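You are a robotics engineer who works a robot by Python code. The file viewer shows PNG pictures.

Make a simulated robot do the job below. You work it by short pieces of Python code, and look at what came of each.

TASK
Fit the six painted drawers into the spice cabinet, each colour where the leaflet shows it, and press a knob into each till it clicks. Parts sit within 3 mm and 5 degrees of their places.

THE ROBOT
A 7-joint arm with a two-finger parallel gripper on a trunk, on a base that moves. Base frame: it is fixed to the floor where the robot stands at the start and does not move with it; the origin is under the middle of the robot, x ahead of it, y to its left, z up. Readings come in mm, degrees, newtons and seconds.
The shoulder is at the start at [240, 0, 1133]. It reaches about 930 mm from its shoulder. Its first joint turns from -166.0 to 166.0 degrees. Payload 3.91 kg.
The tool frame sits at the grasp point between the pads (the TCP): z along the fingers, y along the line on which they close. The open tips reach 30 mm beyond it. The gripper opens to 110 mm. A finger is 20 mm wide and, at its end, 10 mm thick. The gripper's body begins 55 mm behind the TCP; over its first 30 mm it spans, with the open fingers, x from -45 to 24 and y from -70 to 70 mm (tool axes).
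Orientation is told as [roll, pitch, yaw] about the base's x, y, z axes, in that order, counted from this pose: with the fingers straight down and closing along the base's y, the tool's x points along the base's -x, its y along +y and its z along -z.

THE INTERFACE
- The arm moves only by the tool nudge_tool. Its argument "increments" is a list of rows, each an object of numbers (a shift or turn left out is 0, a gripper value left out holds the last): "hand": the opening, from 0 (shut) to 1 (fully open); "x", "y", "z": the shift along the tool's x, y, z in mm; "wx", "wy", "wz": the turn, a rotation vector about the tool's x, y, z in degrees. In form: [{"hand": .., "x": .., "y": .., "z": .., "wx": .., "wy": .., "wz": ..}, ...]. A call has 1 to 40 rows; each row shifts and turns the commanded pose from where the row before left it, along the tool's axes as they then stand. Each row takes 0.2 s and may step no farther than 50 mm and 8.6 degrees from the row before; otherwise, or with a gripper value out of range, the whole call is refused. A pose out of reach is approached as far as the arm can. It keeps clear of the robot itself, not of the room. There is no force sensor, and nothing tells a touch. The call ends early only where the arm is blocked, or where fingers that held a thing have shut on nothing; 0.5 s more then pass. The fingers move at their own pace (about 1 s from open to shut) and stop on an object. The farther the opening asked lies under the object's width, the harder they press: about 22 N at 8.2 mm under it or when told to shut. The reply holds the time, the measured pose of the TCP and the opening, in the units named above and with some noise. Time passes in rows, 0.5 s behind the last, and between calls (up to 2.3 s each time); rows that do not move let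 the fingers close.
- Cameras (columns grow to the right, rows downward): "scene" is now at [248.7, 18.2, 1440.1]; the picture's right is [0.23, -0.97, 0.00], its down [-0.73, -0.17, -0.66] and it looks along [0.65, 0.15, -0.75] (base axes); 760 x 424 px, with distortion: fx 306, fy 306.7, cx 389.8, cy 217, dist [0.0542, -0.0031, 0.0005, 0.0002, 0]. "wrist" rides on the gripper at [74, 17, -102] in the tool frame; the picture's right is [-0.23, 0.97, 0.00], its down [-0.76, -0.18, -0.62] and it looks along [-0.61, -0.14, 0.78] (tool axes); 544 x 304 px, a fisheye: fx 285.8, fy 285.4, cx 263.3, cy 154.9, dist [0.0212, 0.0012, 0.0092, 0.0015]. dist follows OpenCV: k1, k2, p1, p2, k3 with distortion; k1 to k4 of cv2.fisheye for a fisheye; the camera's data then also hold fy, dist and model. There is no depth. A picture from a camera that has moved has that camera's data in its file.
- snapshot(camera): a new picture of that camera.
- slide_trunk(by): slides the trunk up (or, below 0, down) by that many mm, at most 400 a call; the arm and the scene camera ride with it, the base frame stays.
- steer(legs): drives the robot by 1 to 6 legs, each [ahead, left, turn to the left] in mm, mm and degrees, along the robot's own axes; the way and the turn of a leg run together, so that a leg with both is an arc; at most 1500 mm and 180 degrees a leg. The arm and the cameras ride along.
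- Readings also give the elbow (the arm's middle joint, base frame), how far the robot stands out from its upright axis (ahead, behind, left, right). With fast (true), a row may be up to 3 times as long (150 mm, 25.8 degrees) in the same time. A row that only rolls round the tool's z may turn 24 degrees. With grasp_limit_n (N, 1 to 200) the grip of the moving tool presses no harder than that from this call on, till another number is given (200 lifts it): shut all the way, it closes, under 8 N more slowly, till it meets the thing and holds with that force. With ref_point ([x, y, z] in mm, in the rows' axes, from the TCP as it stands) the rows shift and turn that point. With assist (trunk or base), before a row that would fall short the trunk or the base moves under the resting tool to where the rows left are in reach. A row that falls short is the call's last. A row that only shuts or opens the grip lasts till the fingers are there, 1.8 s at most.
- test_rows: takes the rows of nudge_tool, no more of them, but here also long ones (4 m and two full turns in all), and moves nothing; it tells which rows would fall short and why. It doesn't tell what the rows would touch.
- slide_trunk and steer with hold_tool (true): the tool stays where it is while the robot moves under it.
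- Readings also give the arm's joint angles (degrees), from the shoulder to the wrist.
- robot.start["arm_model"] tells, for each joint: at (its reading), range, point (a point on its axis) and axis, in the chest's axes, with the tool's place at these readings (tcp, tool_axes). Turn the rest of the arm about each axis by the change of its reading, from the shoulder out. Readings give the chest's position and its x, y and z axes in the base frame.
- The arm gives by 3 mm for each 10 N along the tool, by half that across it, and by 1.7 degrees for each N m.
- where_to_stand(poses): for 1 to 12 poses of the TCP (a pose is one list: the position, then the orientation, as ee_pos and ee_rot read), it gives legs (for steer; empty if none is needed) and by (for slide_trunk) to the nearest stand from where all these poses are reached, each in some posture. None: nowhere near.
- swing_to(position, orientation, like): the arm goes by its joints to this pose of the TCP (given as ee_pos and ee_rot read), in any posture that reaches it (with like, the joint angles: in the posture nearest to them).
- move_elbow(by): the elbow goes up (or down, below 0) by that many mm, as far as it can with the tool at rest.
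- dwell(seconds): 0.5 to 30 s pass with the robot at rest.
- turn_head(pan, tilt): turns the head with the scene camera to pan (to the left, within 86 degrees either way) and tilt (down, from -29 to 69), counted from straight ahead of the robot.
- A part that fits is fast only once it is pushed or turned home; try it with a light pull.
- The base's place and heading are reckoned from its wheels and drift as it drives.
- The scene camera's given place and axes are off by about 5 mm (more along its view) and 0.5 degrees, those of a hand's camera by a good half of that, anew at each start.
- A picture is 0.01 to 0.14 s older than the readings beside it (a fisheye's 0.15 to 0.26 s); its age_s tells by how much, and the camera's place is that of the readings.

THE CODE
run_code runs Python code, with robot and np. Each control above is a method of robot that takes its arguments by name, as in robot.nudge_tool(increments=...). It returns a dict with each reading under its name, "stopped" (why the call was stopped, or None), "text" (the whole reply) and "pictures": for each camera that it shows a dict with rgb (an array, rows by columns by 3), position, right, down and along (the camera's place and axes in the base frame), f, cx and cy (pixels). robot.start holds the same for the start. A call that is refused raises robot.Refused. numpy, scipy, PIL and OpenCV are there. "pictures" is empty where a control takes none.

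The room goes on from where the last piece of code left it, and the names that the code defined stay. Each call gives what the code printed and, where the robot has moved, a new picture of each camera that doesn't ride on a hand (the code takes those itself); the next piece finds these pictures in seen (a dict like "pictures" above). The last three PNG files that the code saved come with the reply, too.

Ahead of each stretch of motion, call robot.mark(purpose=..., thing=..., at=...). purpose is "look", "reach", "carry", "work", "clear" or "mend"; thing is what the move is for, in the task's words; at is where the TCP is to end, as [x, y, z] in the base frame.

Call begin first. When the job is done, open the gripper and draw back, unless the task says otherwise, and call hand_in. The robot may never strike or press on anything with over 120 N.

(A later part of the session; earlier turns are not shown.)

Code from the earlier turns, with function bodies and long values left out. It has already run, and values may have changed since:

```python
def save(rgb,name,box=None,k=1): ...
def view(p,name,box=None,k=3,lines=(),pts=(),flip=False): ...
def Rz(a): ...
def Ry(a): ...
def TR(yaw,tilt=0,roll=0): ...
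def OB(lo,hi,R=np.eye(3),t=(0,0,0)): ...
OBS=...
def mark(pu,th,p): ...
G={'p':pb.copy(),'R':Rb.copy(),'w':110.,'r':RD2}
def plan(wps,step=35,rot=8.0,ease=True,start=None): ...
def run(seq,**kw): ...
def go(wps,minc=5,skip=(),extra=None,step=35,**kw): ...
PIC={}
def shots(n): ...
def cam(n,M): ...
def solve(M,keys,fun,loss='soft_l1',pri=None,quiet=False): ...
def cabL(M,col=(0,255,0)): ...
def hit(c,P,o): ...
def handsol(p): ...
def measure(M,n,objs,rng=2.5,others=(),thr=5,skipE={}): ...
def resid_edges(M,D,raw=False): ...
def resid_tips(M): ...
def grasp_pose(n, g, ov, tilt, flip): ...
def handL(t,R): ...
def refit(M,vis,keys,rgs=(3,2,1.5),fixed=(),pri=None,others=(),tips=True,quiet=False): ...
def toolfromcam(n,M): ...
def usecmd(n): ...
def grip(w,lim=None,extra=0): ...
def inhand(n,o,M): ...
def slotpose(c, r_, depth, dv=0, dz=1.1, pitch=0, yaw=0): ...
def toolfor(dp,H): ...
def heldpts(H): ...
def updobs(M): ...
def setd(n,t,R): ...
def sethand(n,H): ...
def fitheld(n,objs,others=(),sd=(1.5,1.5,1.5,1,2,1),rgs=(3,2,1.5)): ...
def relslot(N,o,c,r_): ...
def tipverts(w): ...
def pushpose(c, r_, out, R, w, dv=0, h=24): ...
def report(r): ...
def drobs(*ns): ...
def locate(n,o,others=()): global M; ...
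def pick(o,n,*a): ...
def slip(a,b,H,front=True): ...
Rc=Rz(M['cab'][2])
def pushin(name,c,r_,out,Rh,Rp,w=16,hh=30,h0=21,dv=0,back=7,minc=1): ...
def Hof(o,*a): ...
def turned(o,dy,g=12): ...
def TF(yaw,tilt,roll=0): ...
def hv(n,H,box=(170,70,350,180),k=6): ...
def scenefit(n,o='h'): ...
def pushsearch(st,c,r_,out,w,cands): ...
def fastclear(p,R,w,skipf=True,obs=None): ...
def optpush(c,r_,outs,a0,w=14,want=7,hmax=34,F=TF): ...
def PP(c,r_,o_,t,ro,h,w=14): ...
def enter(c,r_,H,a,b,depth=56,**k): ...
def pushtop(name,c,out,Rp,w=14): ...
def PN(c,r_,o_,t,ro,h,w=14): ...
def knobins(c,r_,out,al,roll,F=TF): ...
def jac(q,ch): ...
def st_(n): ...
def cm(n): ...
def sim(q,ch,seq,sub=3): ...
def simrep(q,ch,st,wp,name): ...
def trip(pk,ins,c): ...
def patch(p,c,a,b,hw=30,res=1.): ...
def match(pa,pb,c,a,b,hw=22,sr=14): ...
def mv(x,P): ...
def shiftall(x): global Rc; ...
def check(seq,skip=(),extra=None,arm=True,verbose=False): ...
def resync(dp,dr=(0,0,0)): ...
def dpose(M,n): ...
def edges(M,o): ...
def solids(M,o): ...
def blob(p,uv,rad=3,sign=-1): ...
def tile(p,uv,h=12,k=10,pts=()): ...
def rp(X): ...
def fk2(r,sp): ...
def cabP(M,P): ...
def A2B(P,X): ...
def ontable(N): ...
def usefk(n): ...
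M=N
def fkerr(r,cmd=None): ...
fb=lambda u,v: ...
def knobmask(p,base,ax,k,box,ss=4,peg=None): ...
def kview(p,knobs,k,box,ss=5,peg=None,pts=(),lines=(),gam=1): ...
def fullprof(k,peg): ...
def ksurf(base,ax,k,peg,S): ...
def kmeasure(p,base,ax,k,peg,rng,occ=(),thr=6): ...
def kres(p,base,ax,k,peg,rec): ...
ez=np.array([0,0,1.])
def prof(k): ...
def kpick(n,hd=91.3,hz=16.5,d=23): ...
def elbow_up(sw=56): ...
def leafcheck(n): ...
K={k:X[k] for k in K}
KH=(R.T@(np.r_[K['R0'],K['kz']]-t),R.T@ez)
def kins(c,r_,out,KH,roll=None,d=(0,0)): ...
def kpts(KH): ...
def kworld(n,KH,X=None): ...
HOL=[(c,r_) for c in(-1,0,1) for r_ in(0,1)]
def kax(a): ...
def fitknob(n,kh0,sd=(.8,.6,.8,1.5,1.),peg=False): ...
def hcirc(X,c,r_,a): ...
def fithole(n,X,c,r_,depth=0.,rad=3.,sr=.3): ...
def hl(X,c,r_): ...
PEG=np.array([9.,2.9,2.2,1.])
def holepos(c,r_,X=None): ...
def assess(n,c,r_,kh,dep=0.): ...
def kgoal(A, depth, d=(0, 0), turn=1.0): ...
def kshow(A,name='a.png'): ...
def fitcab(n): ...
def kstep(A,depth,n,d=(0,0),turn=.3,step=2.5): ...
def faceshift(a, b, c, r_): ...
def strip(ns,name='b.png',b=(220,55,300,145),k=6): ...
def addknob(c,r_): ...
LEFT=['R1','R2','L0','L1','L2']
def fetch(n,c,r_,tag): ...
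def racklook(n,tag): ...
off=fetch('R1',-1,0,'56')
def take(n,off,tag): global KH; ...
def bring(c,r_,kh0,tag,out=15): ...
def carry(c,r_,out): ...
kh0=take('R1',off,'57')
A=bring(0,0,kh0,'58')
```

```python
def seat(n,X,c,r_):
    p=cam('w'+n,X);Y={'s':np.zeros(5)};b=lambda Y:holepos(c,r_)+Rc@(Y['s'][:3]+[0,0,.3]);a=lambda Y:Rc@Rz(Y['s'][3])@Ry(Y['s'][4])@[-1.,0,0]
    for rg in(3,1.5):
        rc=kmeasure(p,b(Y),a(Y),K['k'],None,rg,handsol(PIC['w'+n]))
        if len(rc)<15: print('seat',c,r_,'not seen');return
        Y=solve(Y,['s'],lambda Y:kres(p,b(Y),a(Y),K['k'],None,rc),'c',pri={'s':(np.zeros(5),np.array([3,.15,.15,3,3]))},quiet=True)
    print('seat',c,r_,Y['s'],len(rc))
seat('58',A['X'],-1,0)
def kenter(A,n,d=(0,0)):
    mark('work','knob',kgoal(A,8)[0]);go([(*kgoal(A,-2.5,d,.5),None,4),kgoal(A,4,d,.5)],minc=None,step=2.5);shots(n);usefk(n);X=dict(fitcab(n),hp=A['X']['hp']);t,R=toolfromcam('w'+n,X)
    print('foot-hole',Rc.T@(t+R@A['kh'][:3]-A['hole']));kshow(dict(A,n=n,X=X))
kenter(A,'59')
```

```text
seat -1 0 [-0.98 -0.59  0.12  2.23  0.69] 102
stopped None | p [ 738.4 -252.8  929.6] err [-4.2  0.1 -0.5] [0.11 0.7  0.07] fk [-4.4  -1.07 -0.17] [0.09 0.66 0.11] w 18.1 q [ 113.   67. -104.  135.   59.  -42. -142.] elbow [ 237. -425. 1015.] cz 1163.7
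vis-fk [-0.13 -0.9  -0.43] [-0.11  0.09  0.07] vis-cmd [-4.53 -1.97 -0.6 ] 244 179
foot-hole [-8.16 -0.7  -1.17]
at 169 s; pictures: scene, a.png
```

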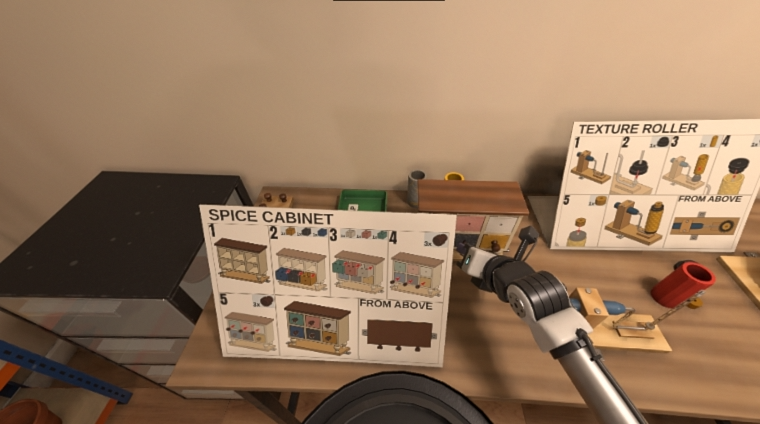

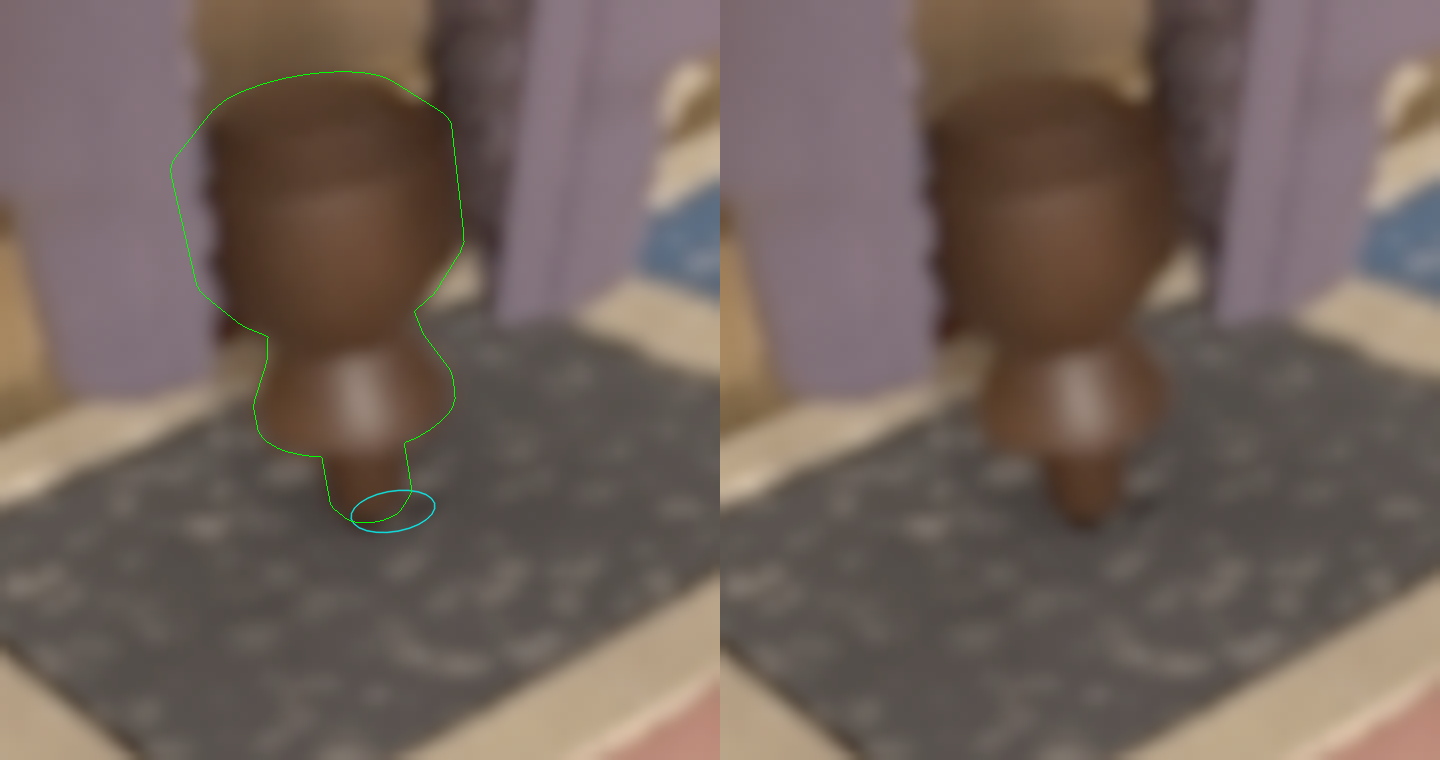

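```python
def klook(A,n):
    shots(n);usefk(n);X=dict(fitcab(n),hp=A['X']['hp']);t,R=toolfromcam('w'+n,X);kh=A['kh']
    print('foot-hole',Rc.T@(t+R@kh[:3]-A['hole']),'tip-hole',Rc.T@(t+R@(kh[:3]-8*kax(kh[3:]))-A['hole']));kshow(dict(A,n=n,X=X));return X
mark('mend','knob',kgoal(A,-.7,(.9,.9),.5)[0])
go([(*kgoal(A,-.5,(0,0),.5),None,5),kgoal(A,-.7,(.9,.9),.5)],minc=None,step=2);klook(A,'60');
```

```text
stopped None | p [ 737.1 -253.   930.1] err [-0.9 -0.9 -0.9] [0.18 0.21 0.06] fk [-0.49 -0.55 -0.16] [0.08 0.22 0.05] w 17.8 q [ 113.   67. -104.  136.   58.  -41. -142.] elbow [ 234. -427. 1015.] cz 1162.4
vis-fk [-0.02 -2.18 -1.46] [-0.08  0.15  0.01] vis-cmd [-0.51 -2.74 -1.62] 244 184
foot-hole [-8.75 -0.7  -1.04] tip-hole [-0.75 -0.62 -1.07]
at 169 s; pictures: scene, a.png
```

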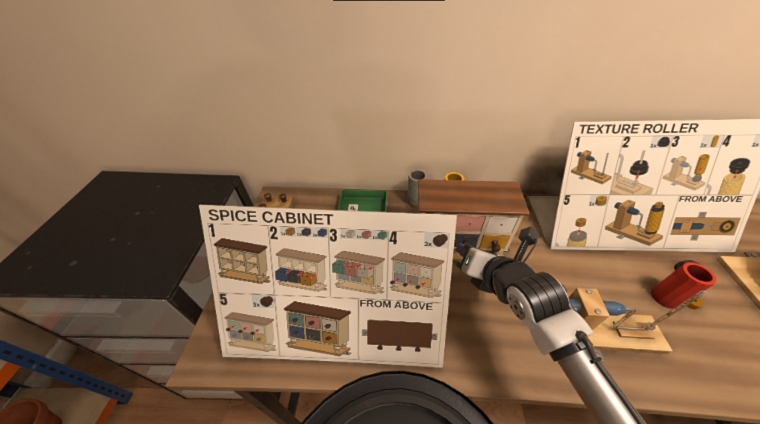

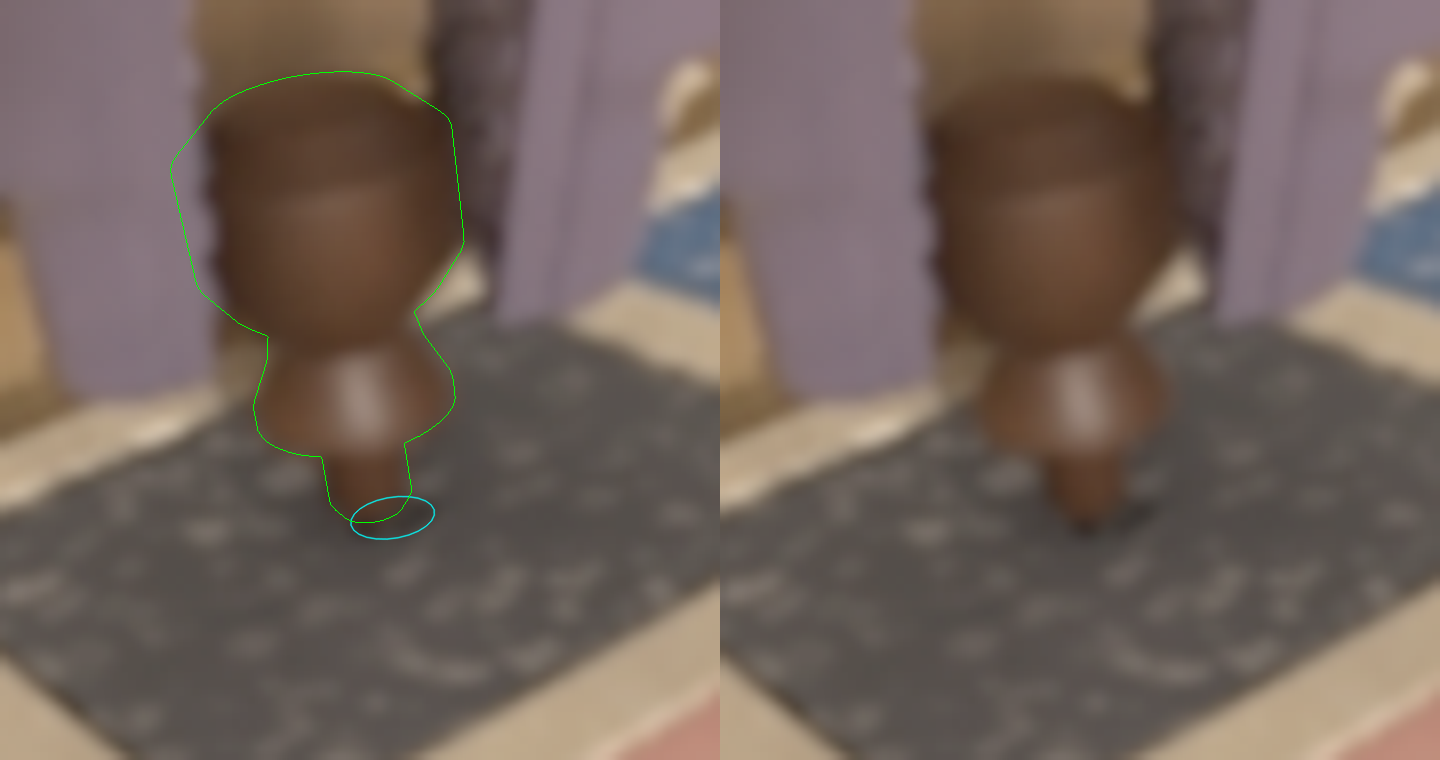

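```python
klook(A,'61');
```

```text
vis-fk [ 0.44 -0.86 -1.83] [ 0.11  0.32 -0.03] vis-cmd [-0.05 -1.41 -1.98] 221 148
foot-hole [-8.29  0.64 -1.48] tip-hole [-0.29  0.71 -1.54]
at 169 s; pictures: a.png
```

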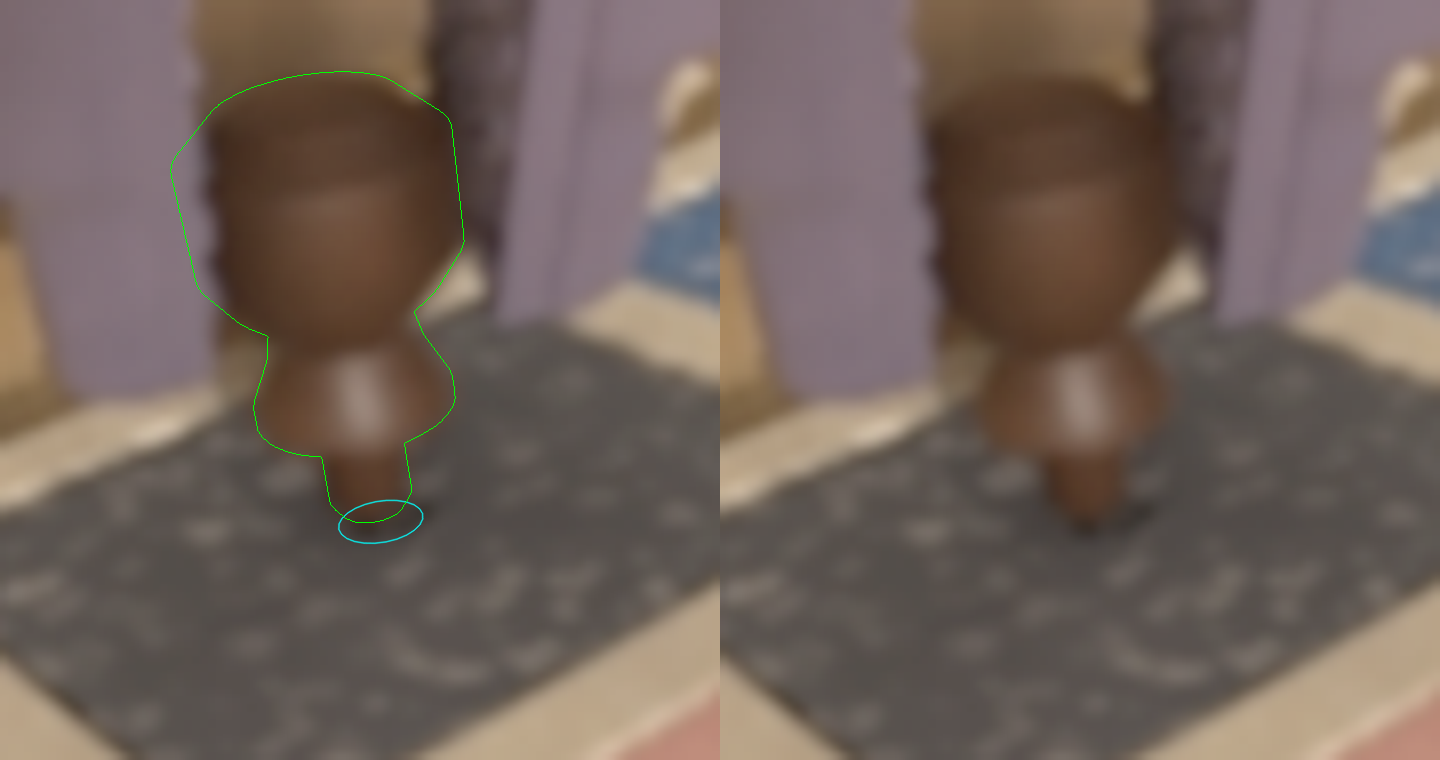

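```python
def fine(wps,step=2.5):
    seq=plan(wps,step);return run(seq+[seq[-1]])
fine([kgoal(A,-2.2,(.9,.9),.5)]);klook(A,'62');
```

```text
stopped None | p [ 736.4 -253.2  929.4] err [-0.1 -1.  -1.6] [0.24 0.18 0.13] fk [ 0.03 -0.68  0.08] [0.13 0.13 0.06] w 17.9 q [ 114.   67. -104.  136.   59.  -41. -142.] elbow [ 235. -425. 1014.] cz 1162.4
vis-fk [ 0.32 -1.15 -0.85] [-0.13  0.12 -0.04] vis-cmd [ 0.36 -1.83 -0.77] 242 185
foot-hole [-9.33  0.19 -0.13] tip-hole [-1.33  0.26 -0.15]
at 170 s; pictures: scene, a.png
```

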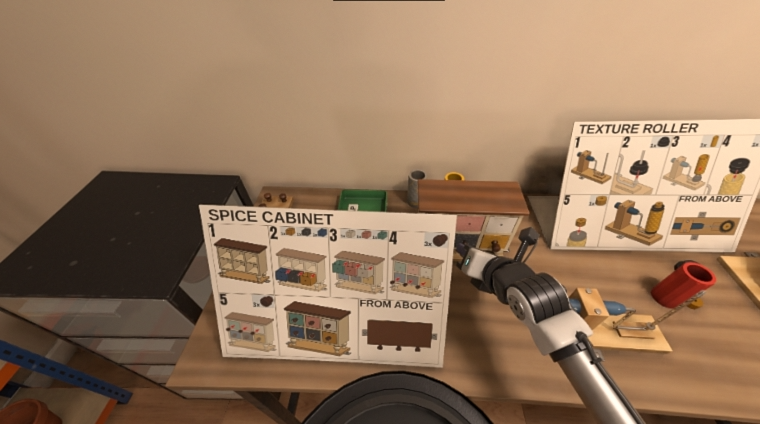

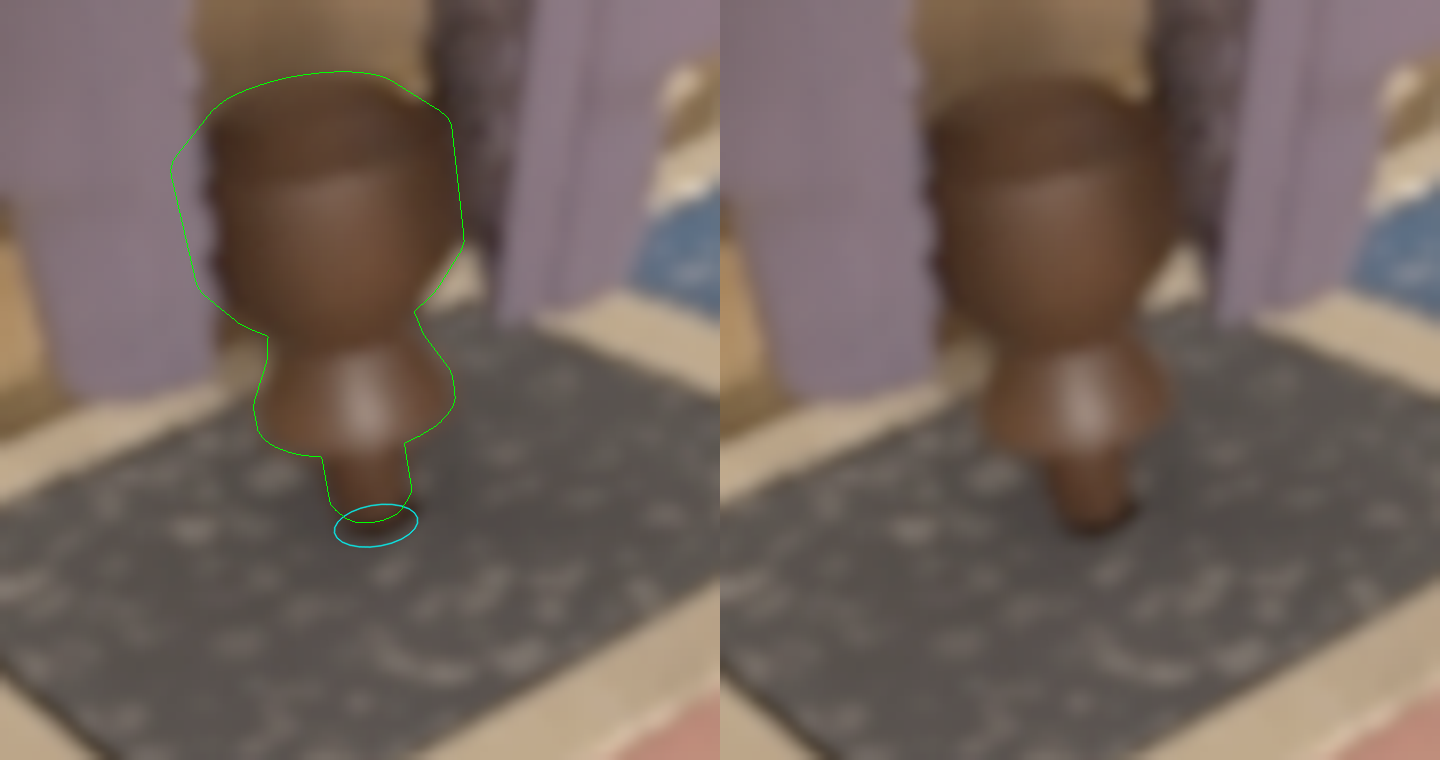

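```python
import inspect
mark('work','knob',kgoal(A,8,(.9,.9),.5)[0]);go([kgoal(A,4,(.9,.9),.5)],minc=None,step=2.5);X=klook(A,'63')
```

```text
stopped None | p [ 740.  -252.7  929.6] err [-2.6 -0.7 -1.4] [0.19 0.54 0.12] fk [-1.69 -0.87 -0.17] [0.15 0.43 0.07] w 17.9 q [ 112.   67. -103.  135.   59.  -42. -142.] elbow [ 240. -428. 1018.] cz 1162.5
vis-fk [-1.04 -0.93 -0.68] [-0.11  0.03  0.02] vis-cmd [-2.73 -1.81 -0.85] 244 184
foot-hole [-6.28  0.31 -0.36] tip-hole [ 1.72  0.4  -0.41]
at 171 s; pictures: scene, a.png
```

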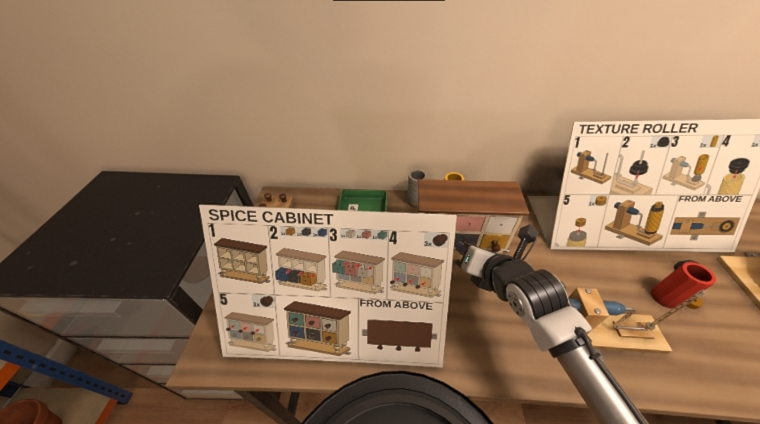

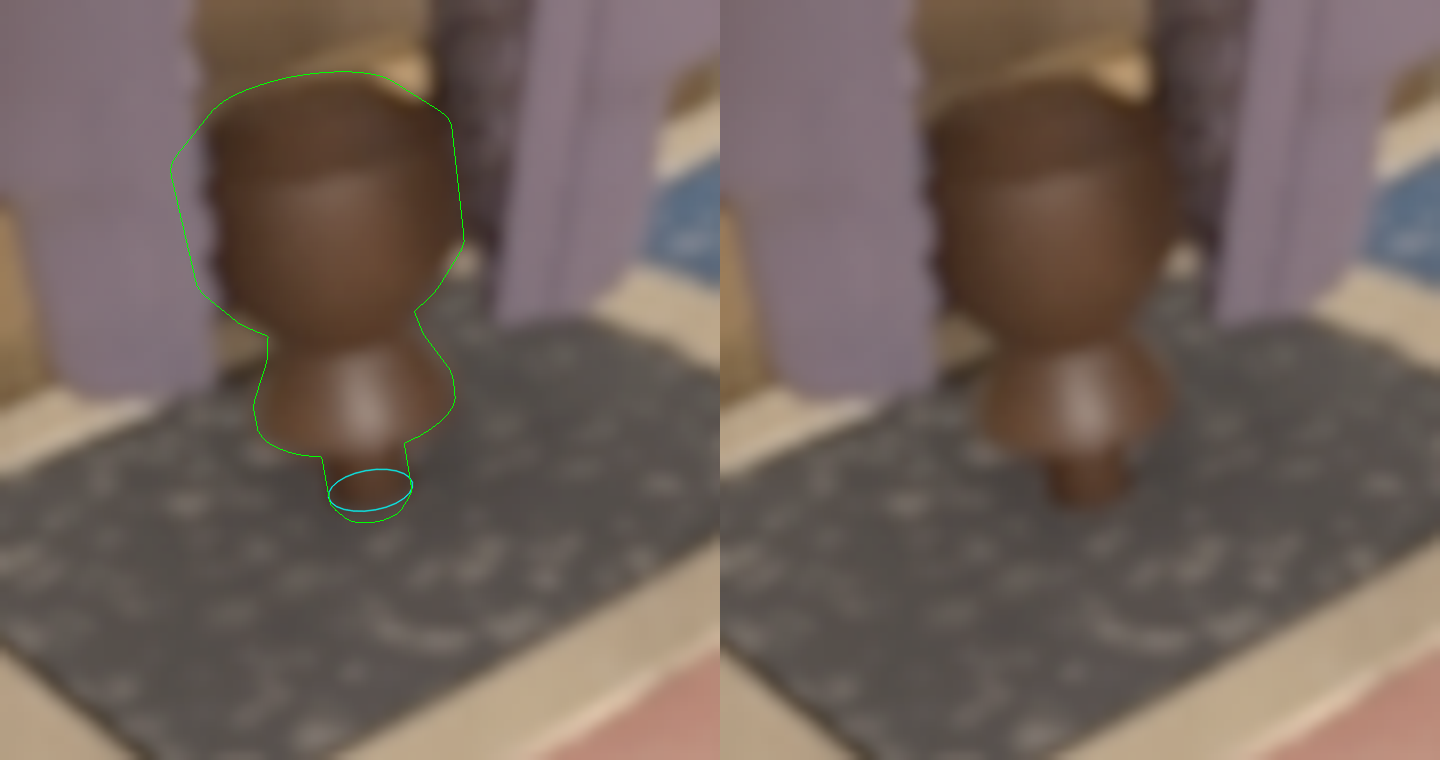

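```python
go([kgoal(A,8,(.8,.9),.5)],minc=None,step=2.5);X=klook(A,'64')
```

```text
stopped None | p [ 743.8 -253.8  930.8] err [-2.8 -1.7 -0.2] [0.19 0.54 0.22] fk [-2.72 -1.1  -0.27] [0.09 0.58 0.07] w 17.9 q [ 112.   67. -103.  135.   59.  -42. -142.] elbow [ 245. -431. 1018.] cz 1162.5
vis-fk [-1.53 -0.73 -0.27] [-0.11  0.11  0.01] vis-cmd [-4.25 -1.84 -0.54] 246 187
foot-hole [-3.85  0.24 -0.15] tip-hole [ 4.15  0.33 -0.22]
at 172 s; pictures: scene, a.png
```

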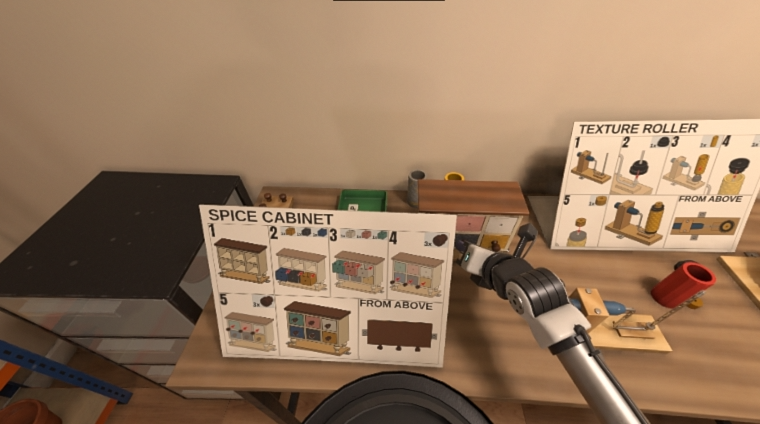

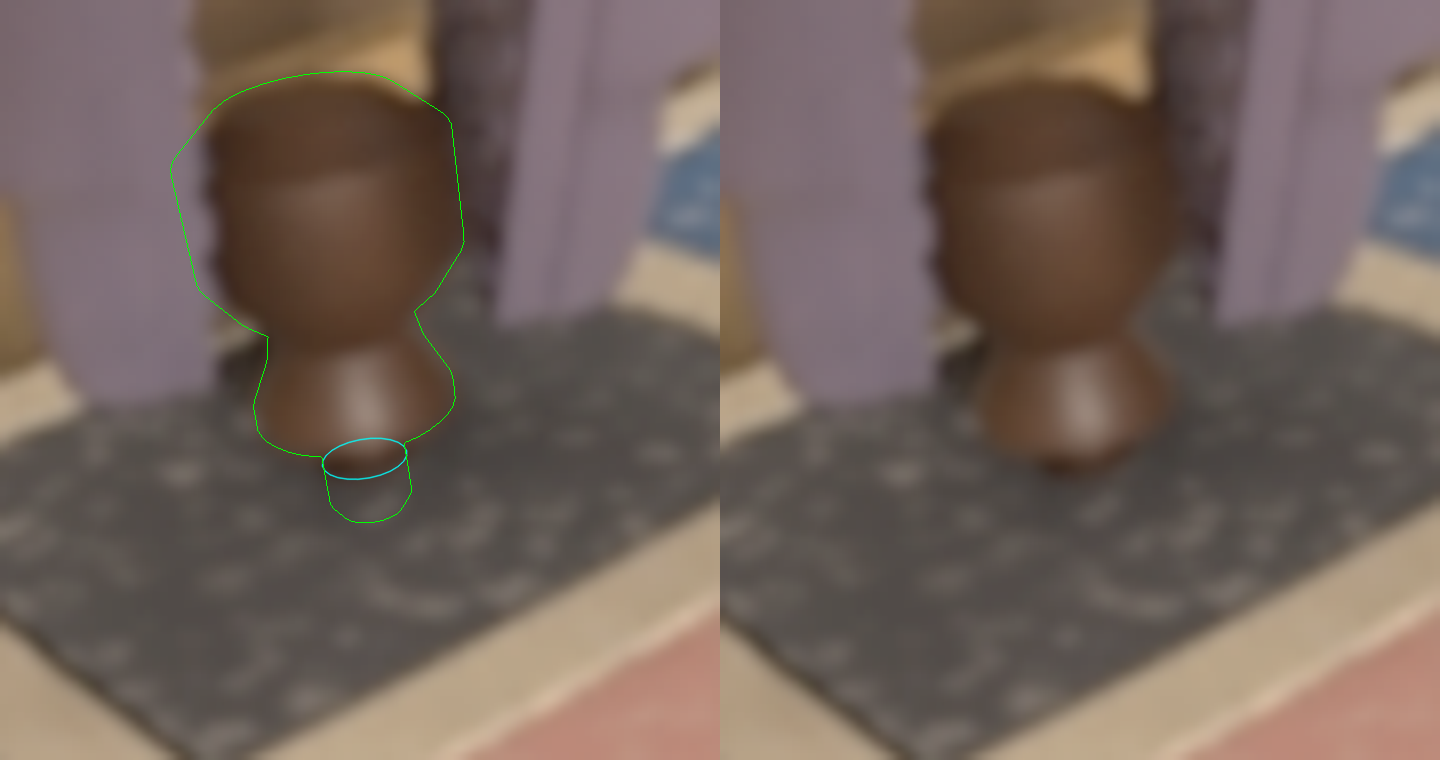

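```python
go([kgoal(A,13,(.8,.9),.5)],minc=None,step=2.5);X=klook(A,'65');seat('65',X,0,0);seat('65',X,-1,0);print(fitknob('65',A['kh'],sd=(1,1,1,1,1.))['kh'],A['kh'])
```

```text
stopped None | p [ 745.9 -252.5  931.8] err [-5.7 -0.6  0.8] [0.05 0.73 0.1 ] fk [-5.29 -0.32  0.23] [0.16 0.58 0.24] w 17.9 q [ 111.   66. -103.  134.   59.  -42. -142.] elbow [ 248. -428. 1010.] cz 1162.5
vis-fk [-0.43 -1.64 -0.59] [-0.07  0.03  0.07] vis-cmd [-5.72 -1.96 -0.36] 258 194
foot-hole [-0.33  0.2   0.02] tip-hole [ 7.67  0.3  -0.06]
seat 0 0 [-0.32  0.13  0.05 -3.9  -4.61] 29
seat -1 0 [-0.82 -0.47  0.12  2.51  1.1 ] 113
rms 0.51 55
  kh [ 9.78  0.11 37.29 37.52  0.63] +- [0.3  0.11 0.46 0.81 0.53]
[ 9.78  0.11 37.29 37.52  0.63] [10.03  0.16 37.06 37.6   0.93]
at 173 s; pictures: scene, a.png
```

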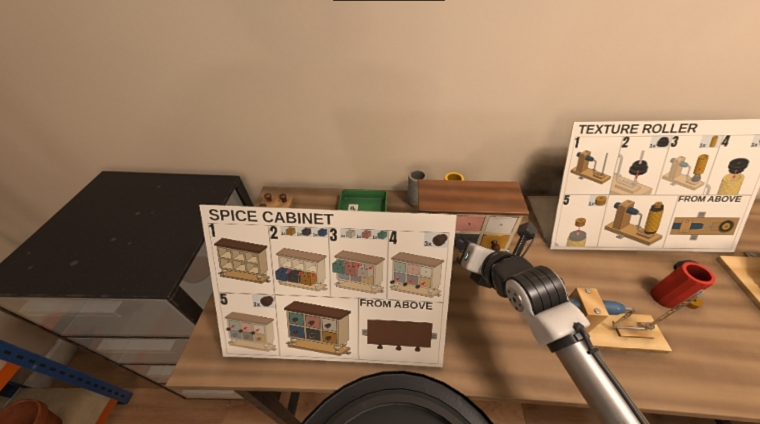

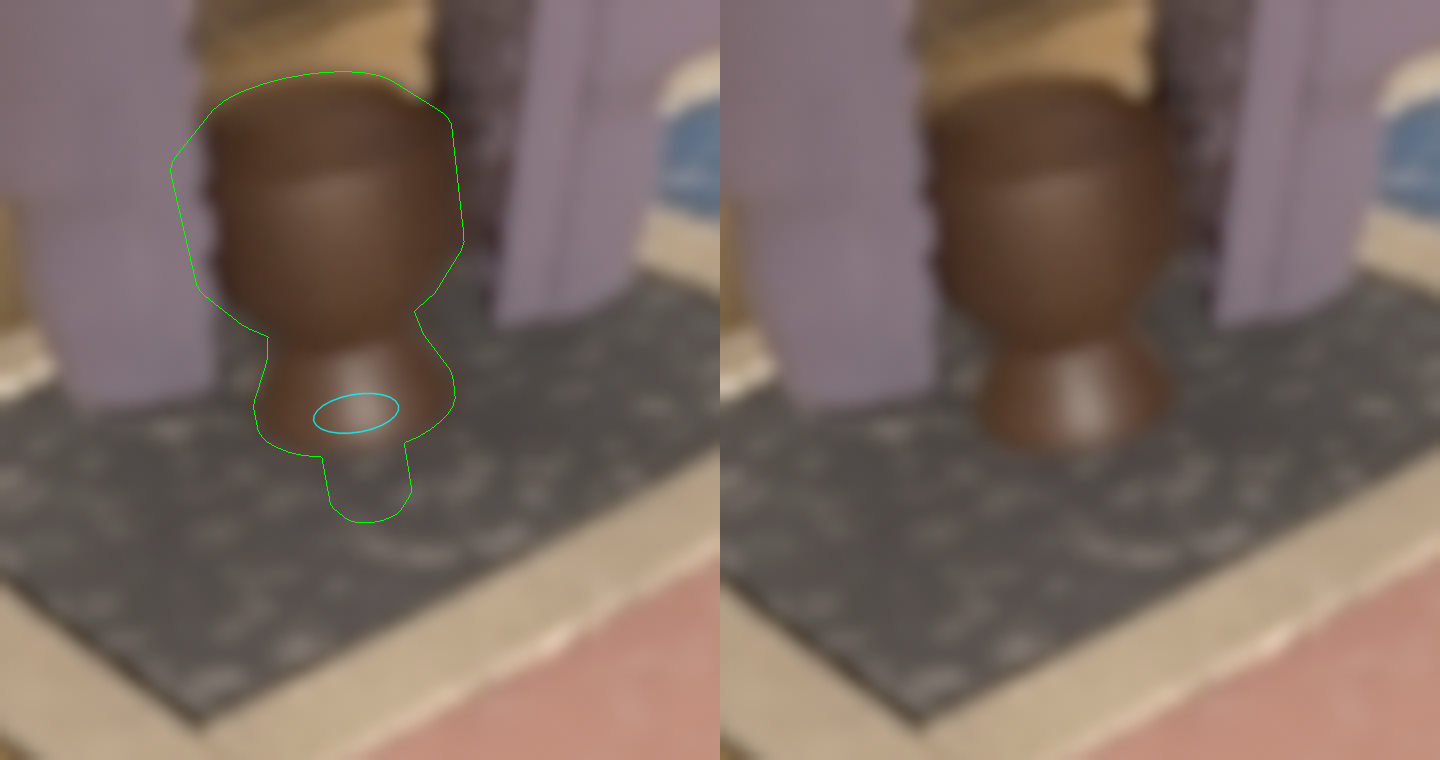

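```python
go([kgoal(A,15,(.8,.9),.5)],minc=None,step=2.5);X=klook(A,'66');seat('66',X,0,0);seat('66',X,-1,0);print(fitknob('66',A['kh'],sd=(1,1,1,1,1.))['kh'],A['kh'])
```

```text
stopped None | p [ 748.9 -252.7  930.8] err [-4.7 -0.8 -0.2] [0.11 0.7  0.17] fk [-5.26 -0.71  0.11] [0.19 0.69 0.18] w 17.7 q [ 111.   66. -102.  134.   59.  -43. -142.] elbow [ 252. -428. 1012.] cz 1162.5
vis-fk [-0.53 -1.27 -0.26] [-0.17  0.02  0.06] vis-cmd [-5.79 -1.98 -0.15] 258 199
foot-hole [1.6  0.16 0.21] tip-hole [9.59 0.26 0.13]
seat 0 0 [-0.45  0.17  0.08 -0.7   0.88] 23
seat -1 0 [-0.67 -0.45  0.09  2.34  0.31] 112
rms 0.72 37
  kh [10.22  1.08 36.91 38.4   2.55] +- [0.37 0.14 0.81 0.85 0.63]
[10.22  1.08 36.91 38.4   2.55] [10.03  0.16 37.06 37.6   0.93]
at 174 s; pictures: scene, a.png
```

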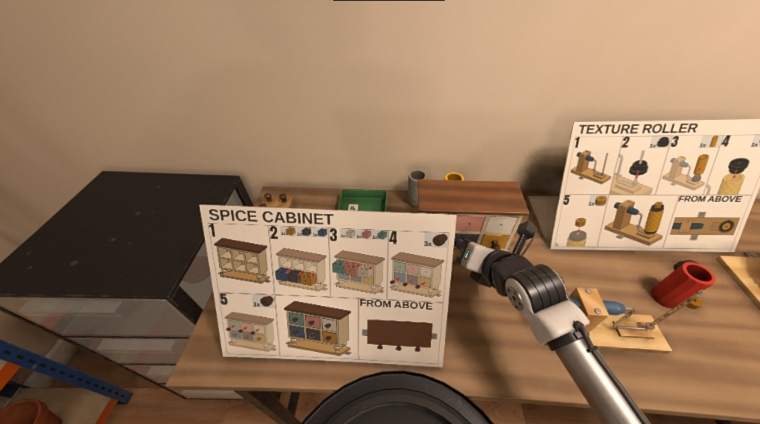

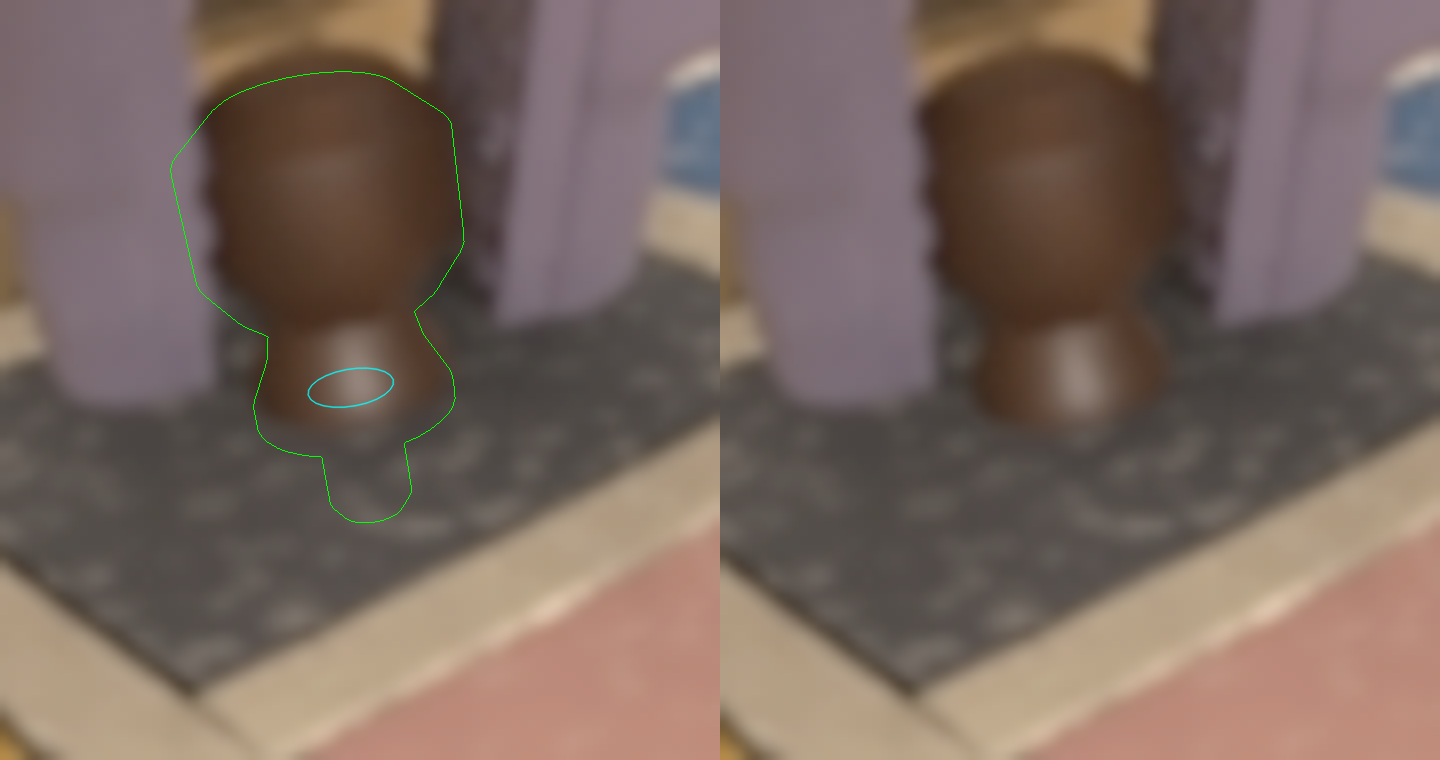

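```python
for n in range(47,67):
    n=str(n)
    if 'w'+n not in PIC: continue
    P=PIC['w'+n]
    if abs(P['cmd'][0][1]+280)>100: continue
    X=fitcab(n)
    import io,contextlib
    t,R=toolfromcam('w'+n,X)
    c=-1 if int(n)<56 else 0
    print('   ##',n,'cmd',P['cmd'][0].round(1),'fk-cmd',(P['fk'][0]-P['cmd'][0]).round(2),'foot-hole(kh2)',(Rc.T@(t+R@A['kh'][:3]-holepos(c,0))).round(2))
p=cam('w66',fitcab('66')); print(K['k'],PEG)
view(p,'a.png',(0,0,544,304),2.5,flip=True);
```

```text
vis-fk [-0.11  0.13  0.14] [-0.23  0.12 -0.01] vis-cmd [ 0.34 -0.07  0.14] 271 181
   ## 47 cmd [ 720.  -313.3  930.5] fk-cmd [ 0.45 -0.2   0.  ] foot-hole(kh2) [-27.09   1.03  -0.55]
vis-fk [-1.55 -1.42 -0.16] [-0.14  0.45 -0.21] vis-cmd [-0.97 -0.3  -0.01] 263 192
   ## 48 cmd [ 737.4 -314.2  930.2] fk-cmd [0.57 1.12 0.15] foot-hole(kh2) [-11.09   0.77  -0.96]
vis-fk [-0.63  0.56 -0.03] [-0.14 -0.02  0.01] vis-cmd [-2.81  0.1  -0.51] 269 196
   ## 49 cmd [ 745.3 -313.8  930.8] fk-cmd [-2.18 -0.46 -0.48] foot-hole(kh2) [-4.92  1.5  -0.73]
vis-fk [-0.97  0.4  -0.48] [-0.14  0.    0.02] vis-cmd [-3.77 -0.58 -0.69] 263 197
   ## 50 cmd [ 747.8 -313.8  931.2] fk-cmd [-2.8  -0.98 -0.2 ] foot-hole(kh2) [-3.42  0.84 -0.58]
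vis-fk [-0.18 -0.1  -0.44] [-0.17  0.01  0.02] vis-cmd [-5.29 -1.28 -0.04] 267 199
   ## 51 cmd [ 754.8 -313.2  931. ] fk-cmd [-5.1  -1.18  0.4 ] foot-hole(kh2) [ 1.97  0.52 -0.32]
vis-fk [-1.89 -0.29  1.06] [-0.2   0.4   0.02] vis-cmd [-6.41 -1.67  1.8 ] 267 187
   ## 52 cmd [ 756.8 -312.9  930.8] fk-cmd [-4.52 -1.38  0.74] foot-hole(kh2) [2.78 0.38 1.18]
vis-fk [ 1.38 -0.02 -0.7 ] [-0.24  0.09 -0.05] vis-cmd [ 2.45 -0.41 -0.29] 270 203
   ## 53 cmd [ 748.6 -313.6  931.2] fk-cmd [ 1.06 -0.38  0.42] foot-hole(kh2) [3.72 1.03 0.12]
vis-fk [-0.31 -0.64 -0.17] [-0.2  -0.12  0.1 ] vis-cmd [-2.49 -0.66 -0.24] 263 195
   ## 54 cmd [ 754.1 -313.3  931.2] fk-cmd [-2.18 -0.02 -0.07] foot-hole(kh2) [ 4.2   1.04 -0.03]
vis-fk [-0.09  0.4  -0.52] [-0.16  0.04  0.12] vis-cmd [-2.1   0.75 -0.87] 253 188
   ## 55 cmd [ 754.1 -313.3  931.2] fk-cmd [-2.01  0.36 -0.34] foot-hole(kh2) [ 4.59  2.49 -0.72]
vis-fk [ 0.07 -0.83  0.47] [-0.02  0.2   0.08] vis-cmd [-0.53 -1.2   0.26] 251 181
   ## 58 cmd [ 731.2 -254.6  929.1] fk-cmd [-0.6  -0.37 -0.22] foot-hole(kh2) [-15.56  -0.97  -0.64]
vis-fk [-0.13 -0.9  -0.43] [-0.11  0.09  0.07] vis-cmd [-4.53 -1.97 -0.6 ] 244 179
   ## 59 cmd [ 742.7 -252.9  930.1] fk-cmd [-4.4  -1.07 -0.17] foot-hole(kh2) [-8.16 -0.52 -0.8 ]
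vis-fk [-0.02 -2.18 -1.46] [-0.08  0.15  0.01] vis-cmd [-0.51 -2.74 -1.62] 244 184
   ## 60 cmd [ 737.9 -252.1  931. ] fk-cmd [-0.49 -0.55 -0.16] foot-hole(kh2) [-8.75 -0.52 -0.67]
vis-fk [ 0.44 -0.86 -1.83] [ 0.11  0.32 -0.03] vis-cmd [-0.05 -1.41 -1.98] 221 148
   ## 61 cmd [ 737.9 -252.1  931. ] fk-cmd [-0.49 -0.55 -0.16] foot-hole(kh2) [-8.29  0.82 -1.11]
vis-fk [ 0.32 -1.15 -0.85] [-0.13  0.12 -0.04] vis-cmd [ 0.36 -1.83 -0.77] 242 185
   ## 62 cmd [ 736.4 -252.2  931. ] fk-cmd [ 0.03 -0.68  0.08] foot-hole(kh2) [-9.33  0.37  0.24]
vis-fk [-1.04 -0.93 -0.68] [-0.11  0.03  0.02] vis-cmd [-2.73 -1.81 -0.85] 244 184
   ## 63 cmd [ 742.6 -252.   931. ] fk-cmd [-1.69 -0.87 -0.17] foot-hole(kh2) [-6.28  0.49  0.01]
vis-fk [-1.53 -0.73 -0.27] [-0.11  0.11  0.01] vis-cmd [-4.25 -1.84 -0.54] 246 187
   ## 64 cmd [ 746.6 -252.   931. ] fk-cmd [-2.72 -1.1  -0.27] foot-hole(kh2) [-3.85  0.42  0.22]
vis-fk [-0.43 -1.64 -0.59] [-0.07  0.03  0.07] vis-cmd [-5.72 -1.96 -0.36] 258 194
   ## 65 cmd [ 751.6 -251.9  931. ] fk-cmd [-5.29 -0.32  0.23] foot-hole(kh2) [-0.33  0.38  0.39]
vis-fk [-0.53 -1.27 -0.26] [-0.17  0.02  0.06] vis-cmd [-5.79 -1.98 -0.15] 258 199
   ## 66 cmd [ 753.6 -251.9  931. ] fk-cmd [-5.26 -0.71  0.11] foot-hole(kh2) [1.6  0.34 0.58]
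vis-fk [-0.53 -1.27 -0.26] [-0.17  0.02  0.06] vis-cmd [-5.79 -1.98 -0.15] 258 199
[ 6.91  4.88  7.13  9.38 11.65 19.47 23.99  9.11] [8.  2.9 2.2 1. ]
at 174 s; pictures: a.png
```

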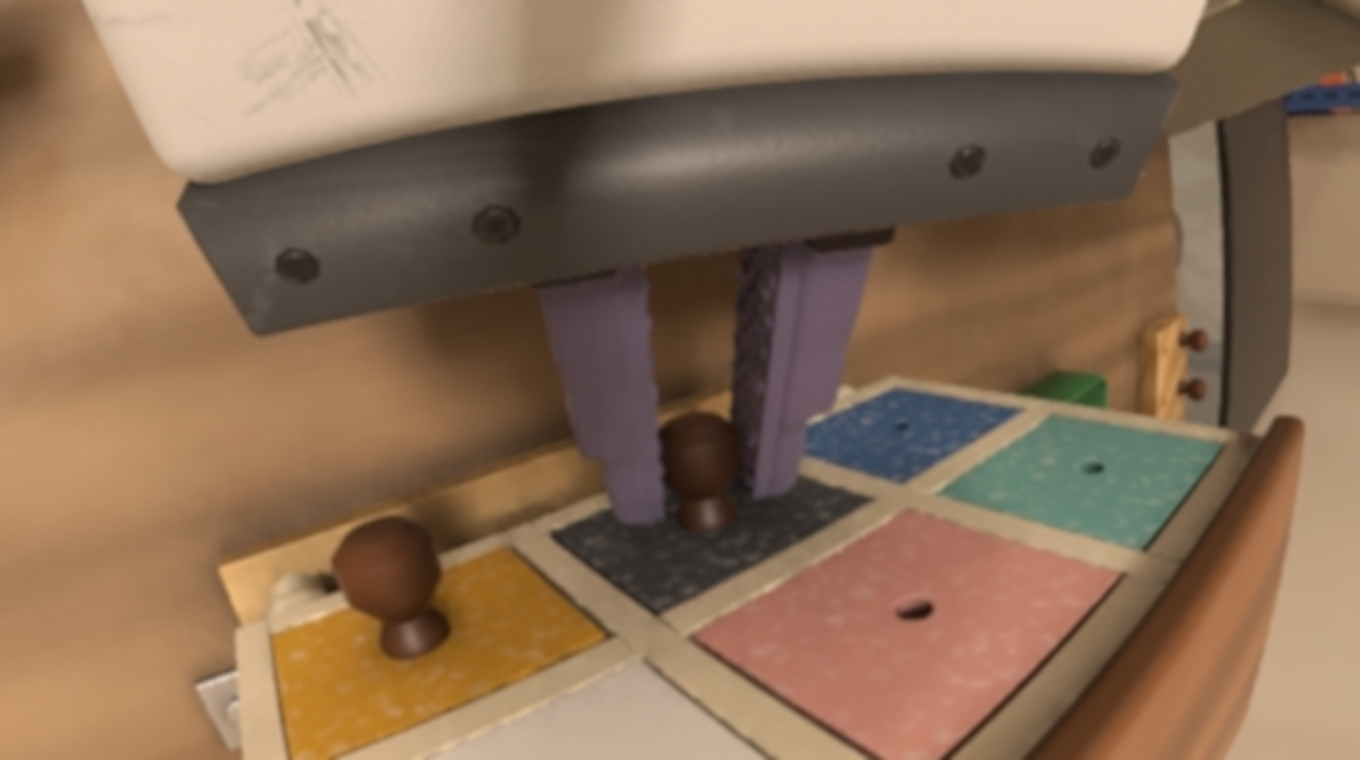

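```python
go([kgoal(A,6,(.6,.9),.5)],minc=None,step=4);X=klook(A,'67');seat('67',X,0,0);seat('67',X,-1,0)
```

```text
stopped None | p [ 745.7 -253.6  930.6] err [ 1.  -1.3 -0.4] [ 0.12  0.25 -0.01] fk [ 0.63 -1.08  0.13] [0.21 0.2  0.02] w 17.7 q [ 112.   66. -103.  135.   59.  -42. -142.] elbow [ 242. -426. 1010.] cz 1163.4
vis-fk [ 0.89 -0.75 -0.59] [-0.12 -0.07  0.09] vis-cmd [ 1.52 -1.83 -0.46] 252 189
foot-hole [ 0.06 -0.13  0.25] tip-hole [ 8.06 -0.04  0.25]
seat 0 0 not seen
seat -1 0 [-0.94 -0.45  0.16  2.64  1.6 ] 112
at 175 s; pictures: scene, a.png
```

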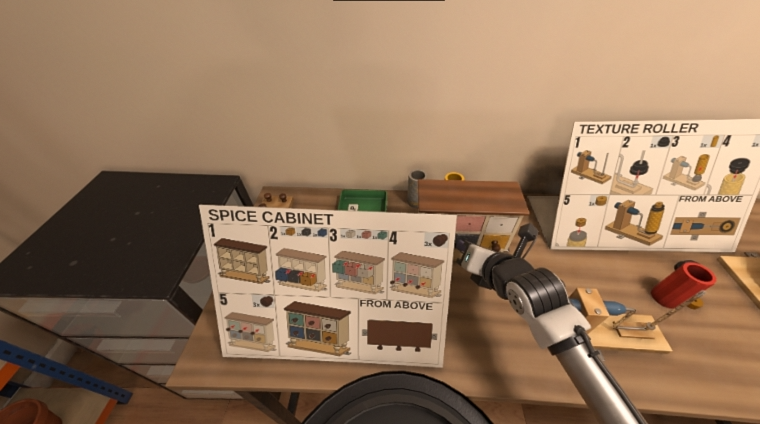

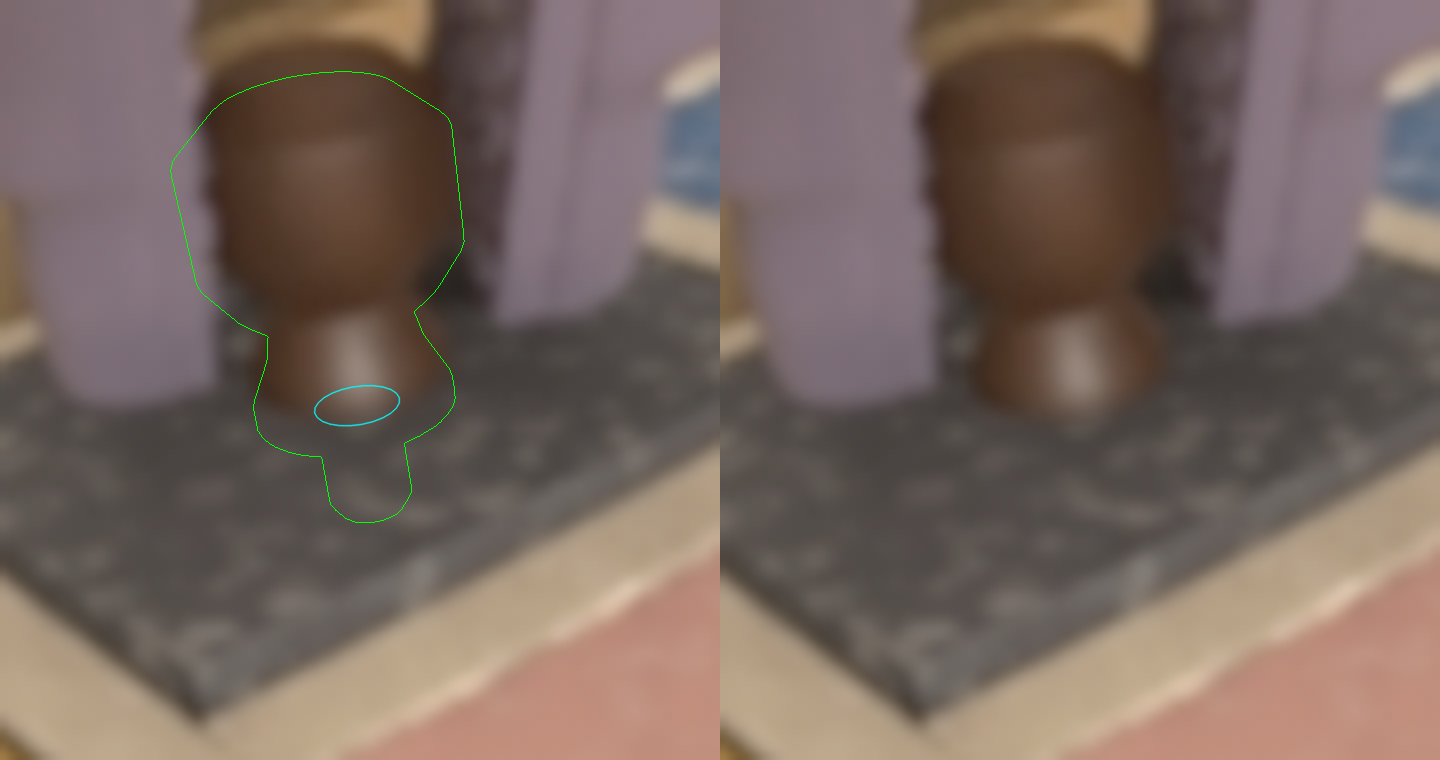

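```python
def gam(n,b,k,g=.7):
    p=cam('w'+n,A['X']);q=dict(p);q['rgb']=(255*(p['rgb']/255.)**g).astype('uint8');return view(q,None,b,k,flip=True)
b=(180,20,350,150)
save(np.vstack([np.hstack([gam(n,b,3) for n in('51','53','54')]),np.hstack([gam(n,b,3) for n in('65','66','67')])]),'a.png')
save(gam('67',(0,0,544,304),2.5),'b.png')
print([k for k in PIC if k[0]=='w'])
```

```text
['w2', 'w3', 'w1', 'w4', 'w4b', 'w5', 'w6', 'w7', 'w8', 'w9', 'w10', 'w11', 'w12', 'w13', 'w14', 'w15', 'w16', 'w17', 'w18', 'w19', 'w20', 'w21', 'w22', 'w23', 'w24', 'w25', 'w26', 'w27', 'w28', 'w29', 'w30', 'w31', 'w32', 'w33', 'w34', 'w35', 'w36', 'w37', 'w38', 'w39', 'w40', 'w41', 'w42', 'w43', 'w44', 'w45', 'w46', 'w47', 'w48', 'w49', 'w50', 'w51', 'w52', 'w53', 'w54', 'w55', 'w56', 'w57', 'w58', 'w59', 'w60', 'w61', 'w62', 'w63', 'w64', 'w65', 'w66', 'w67']
at 175 s; pictures: a.png, b.png
```

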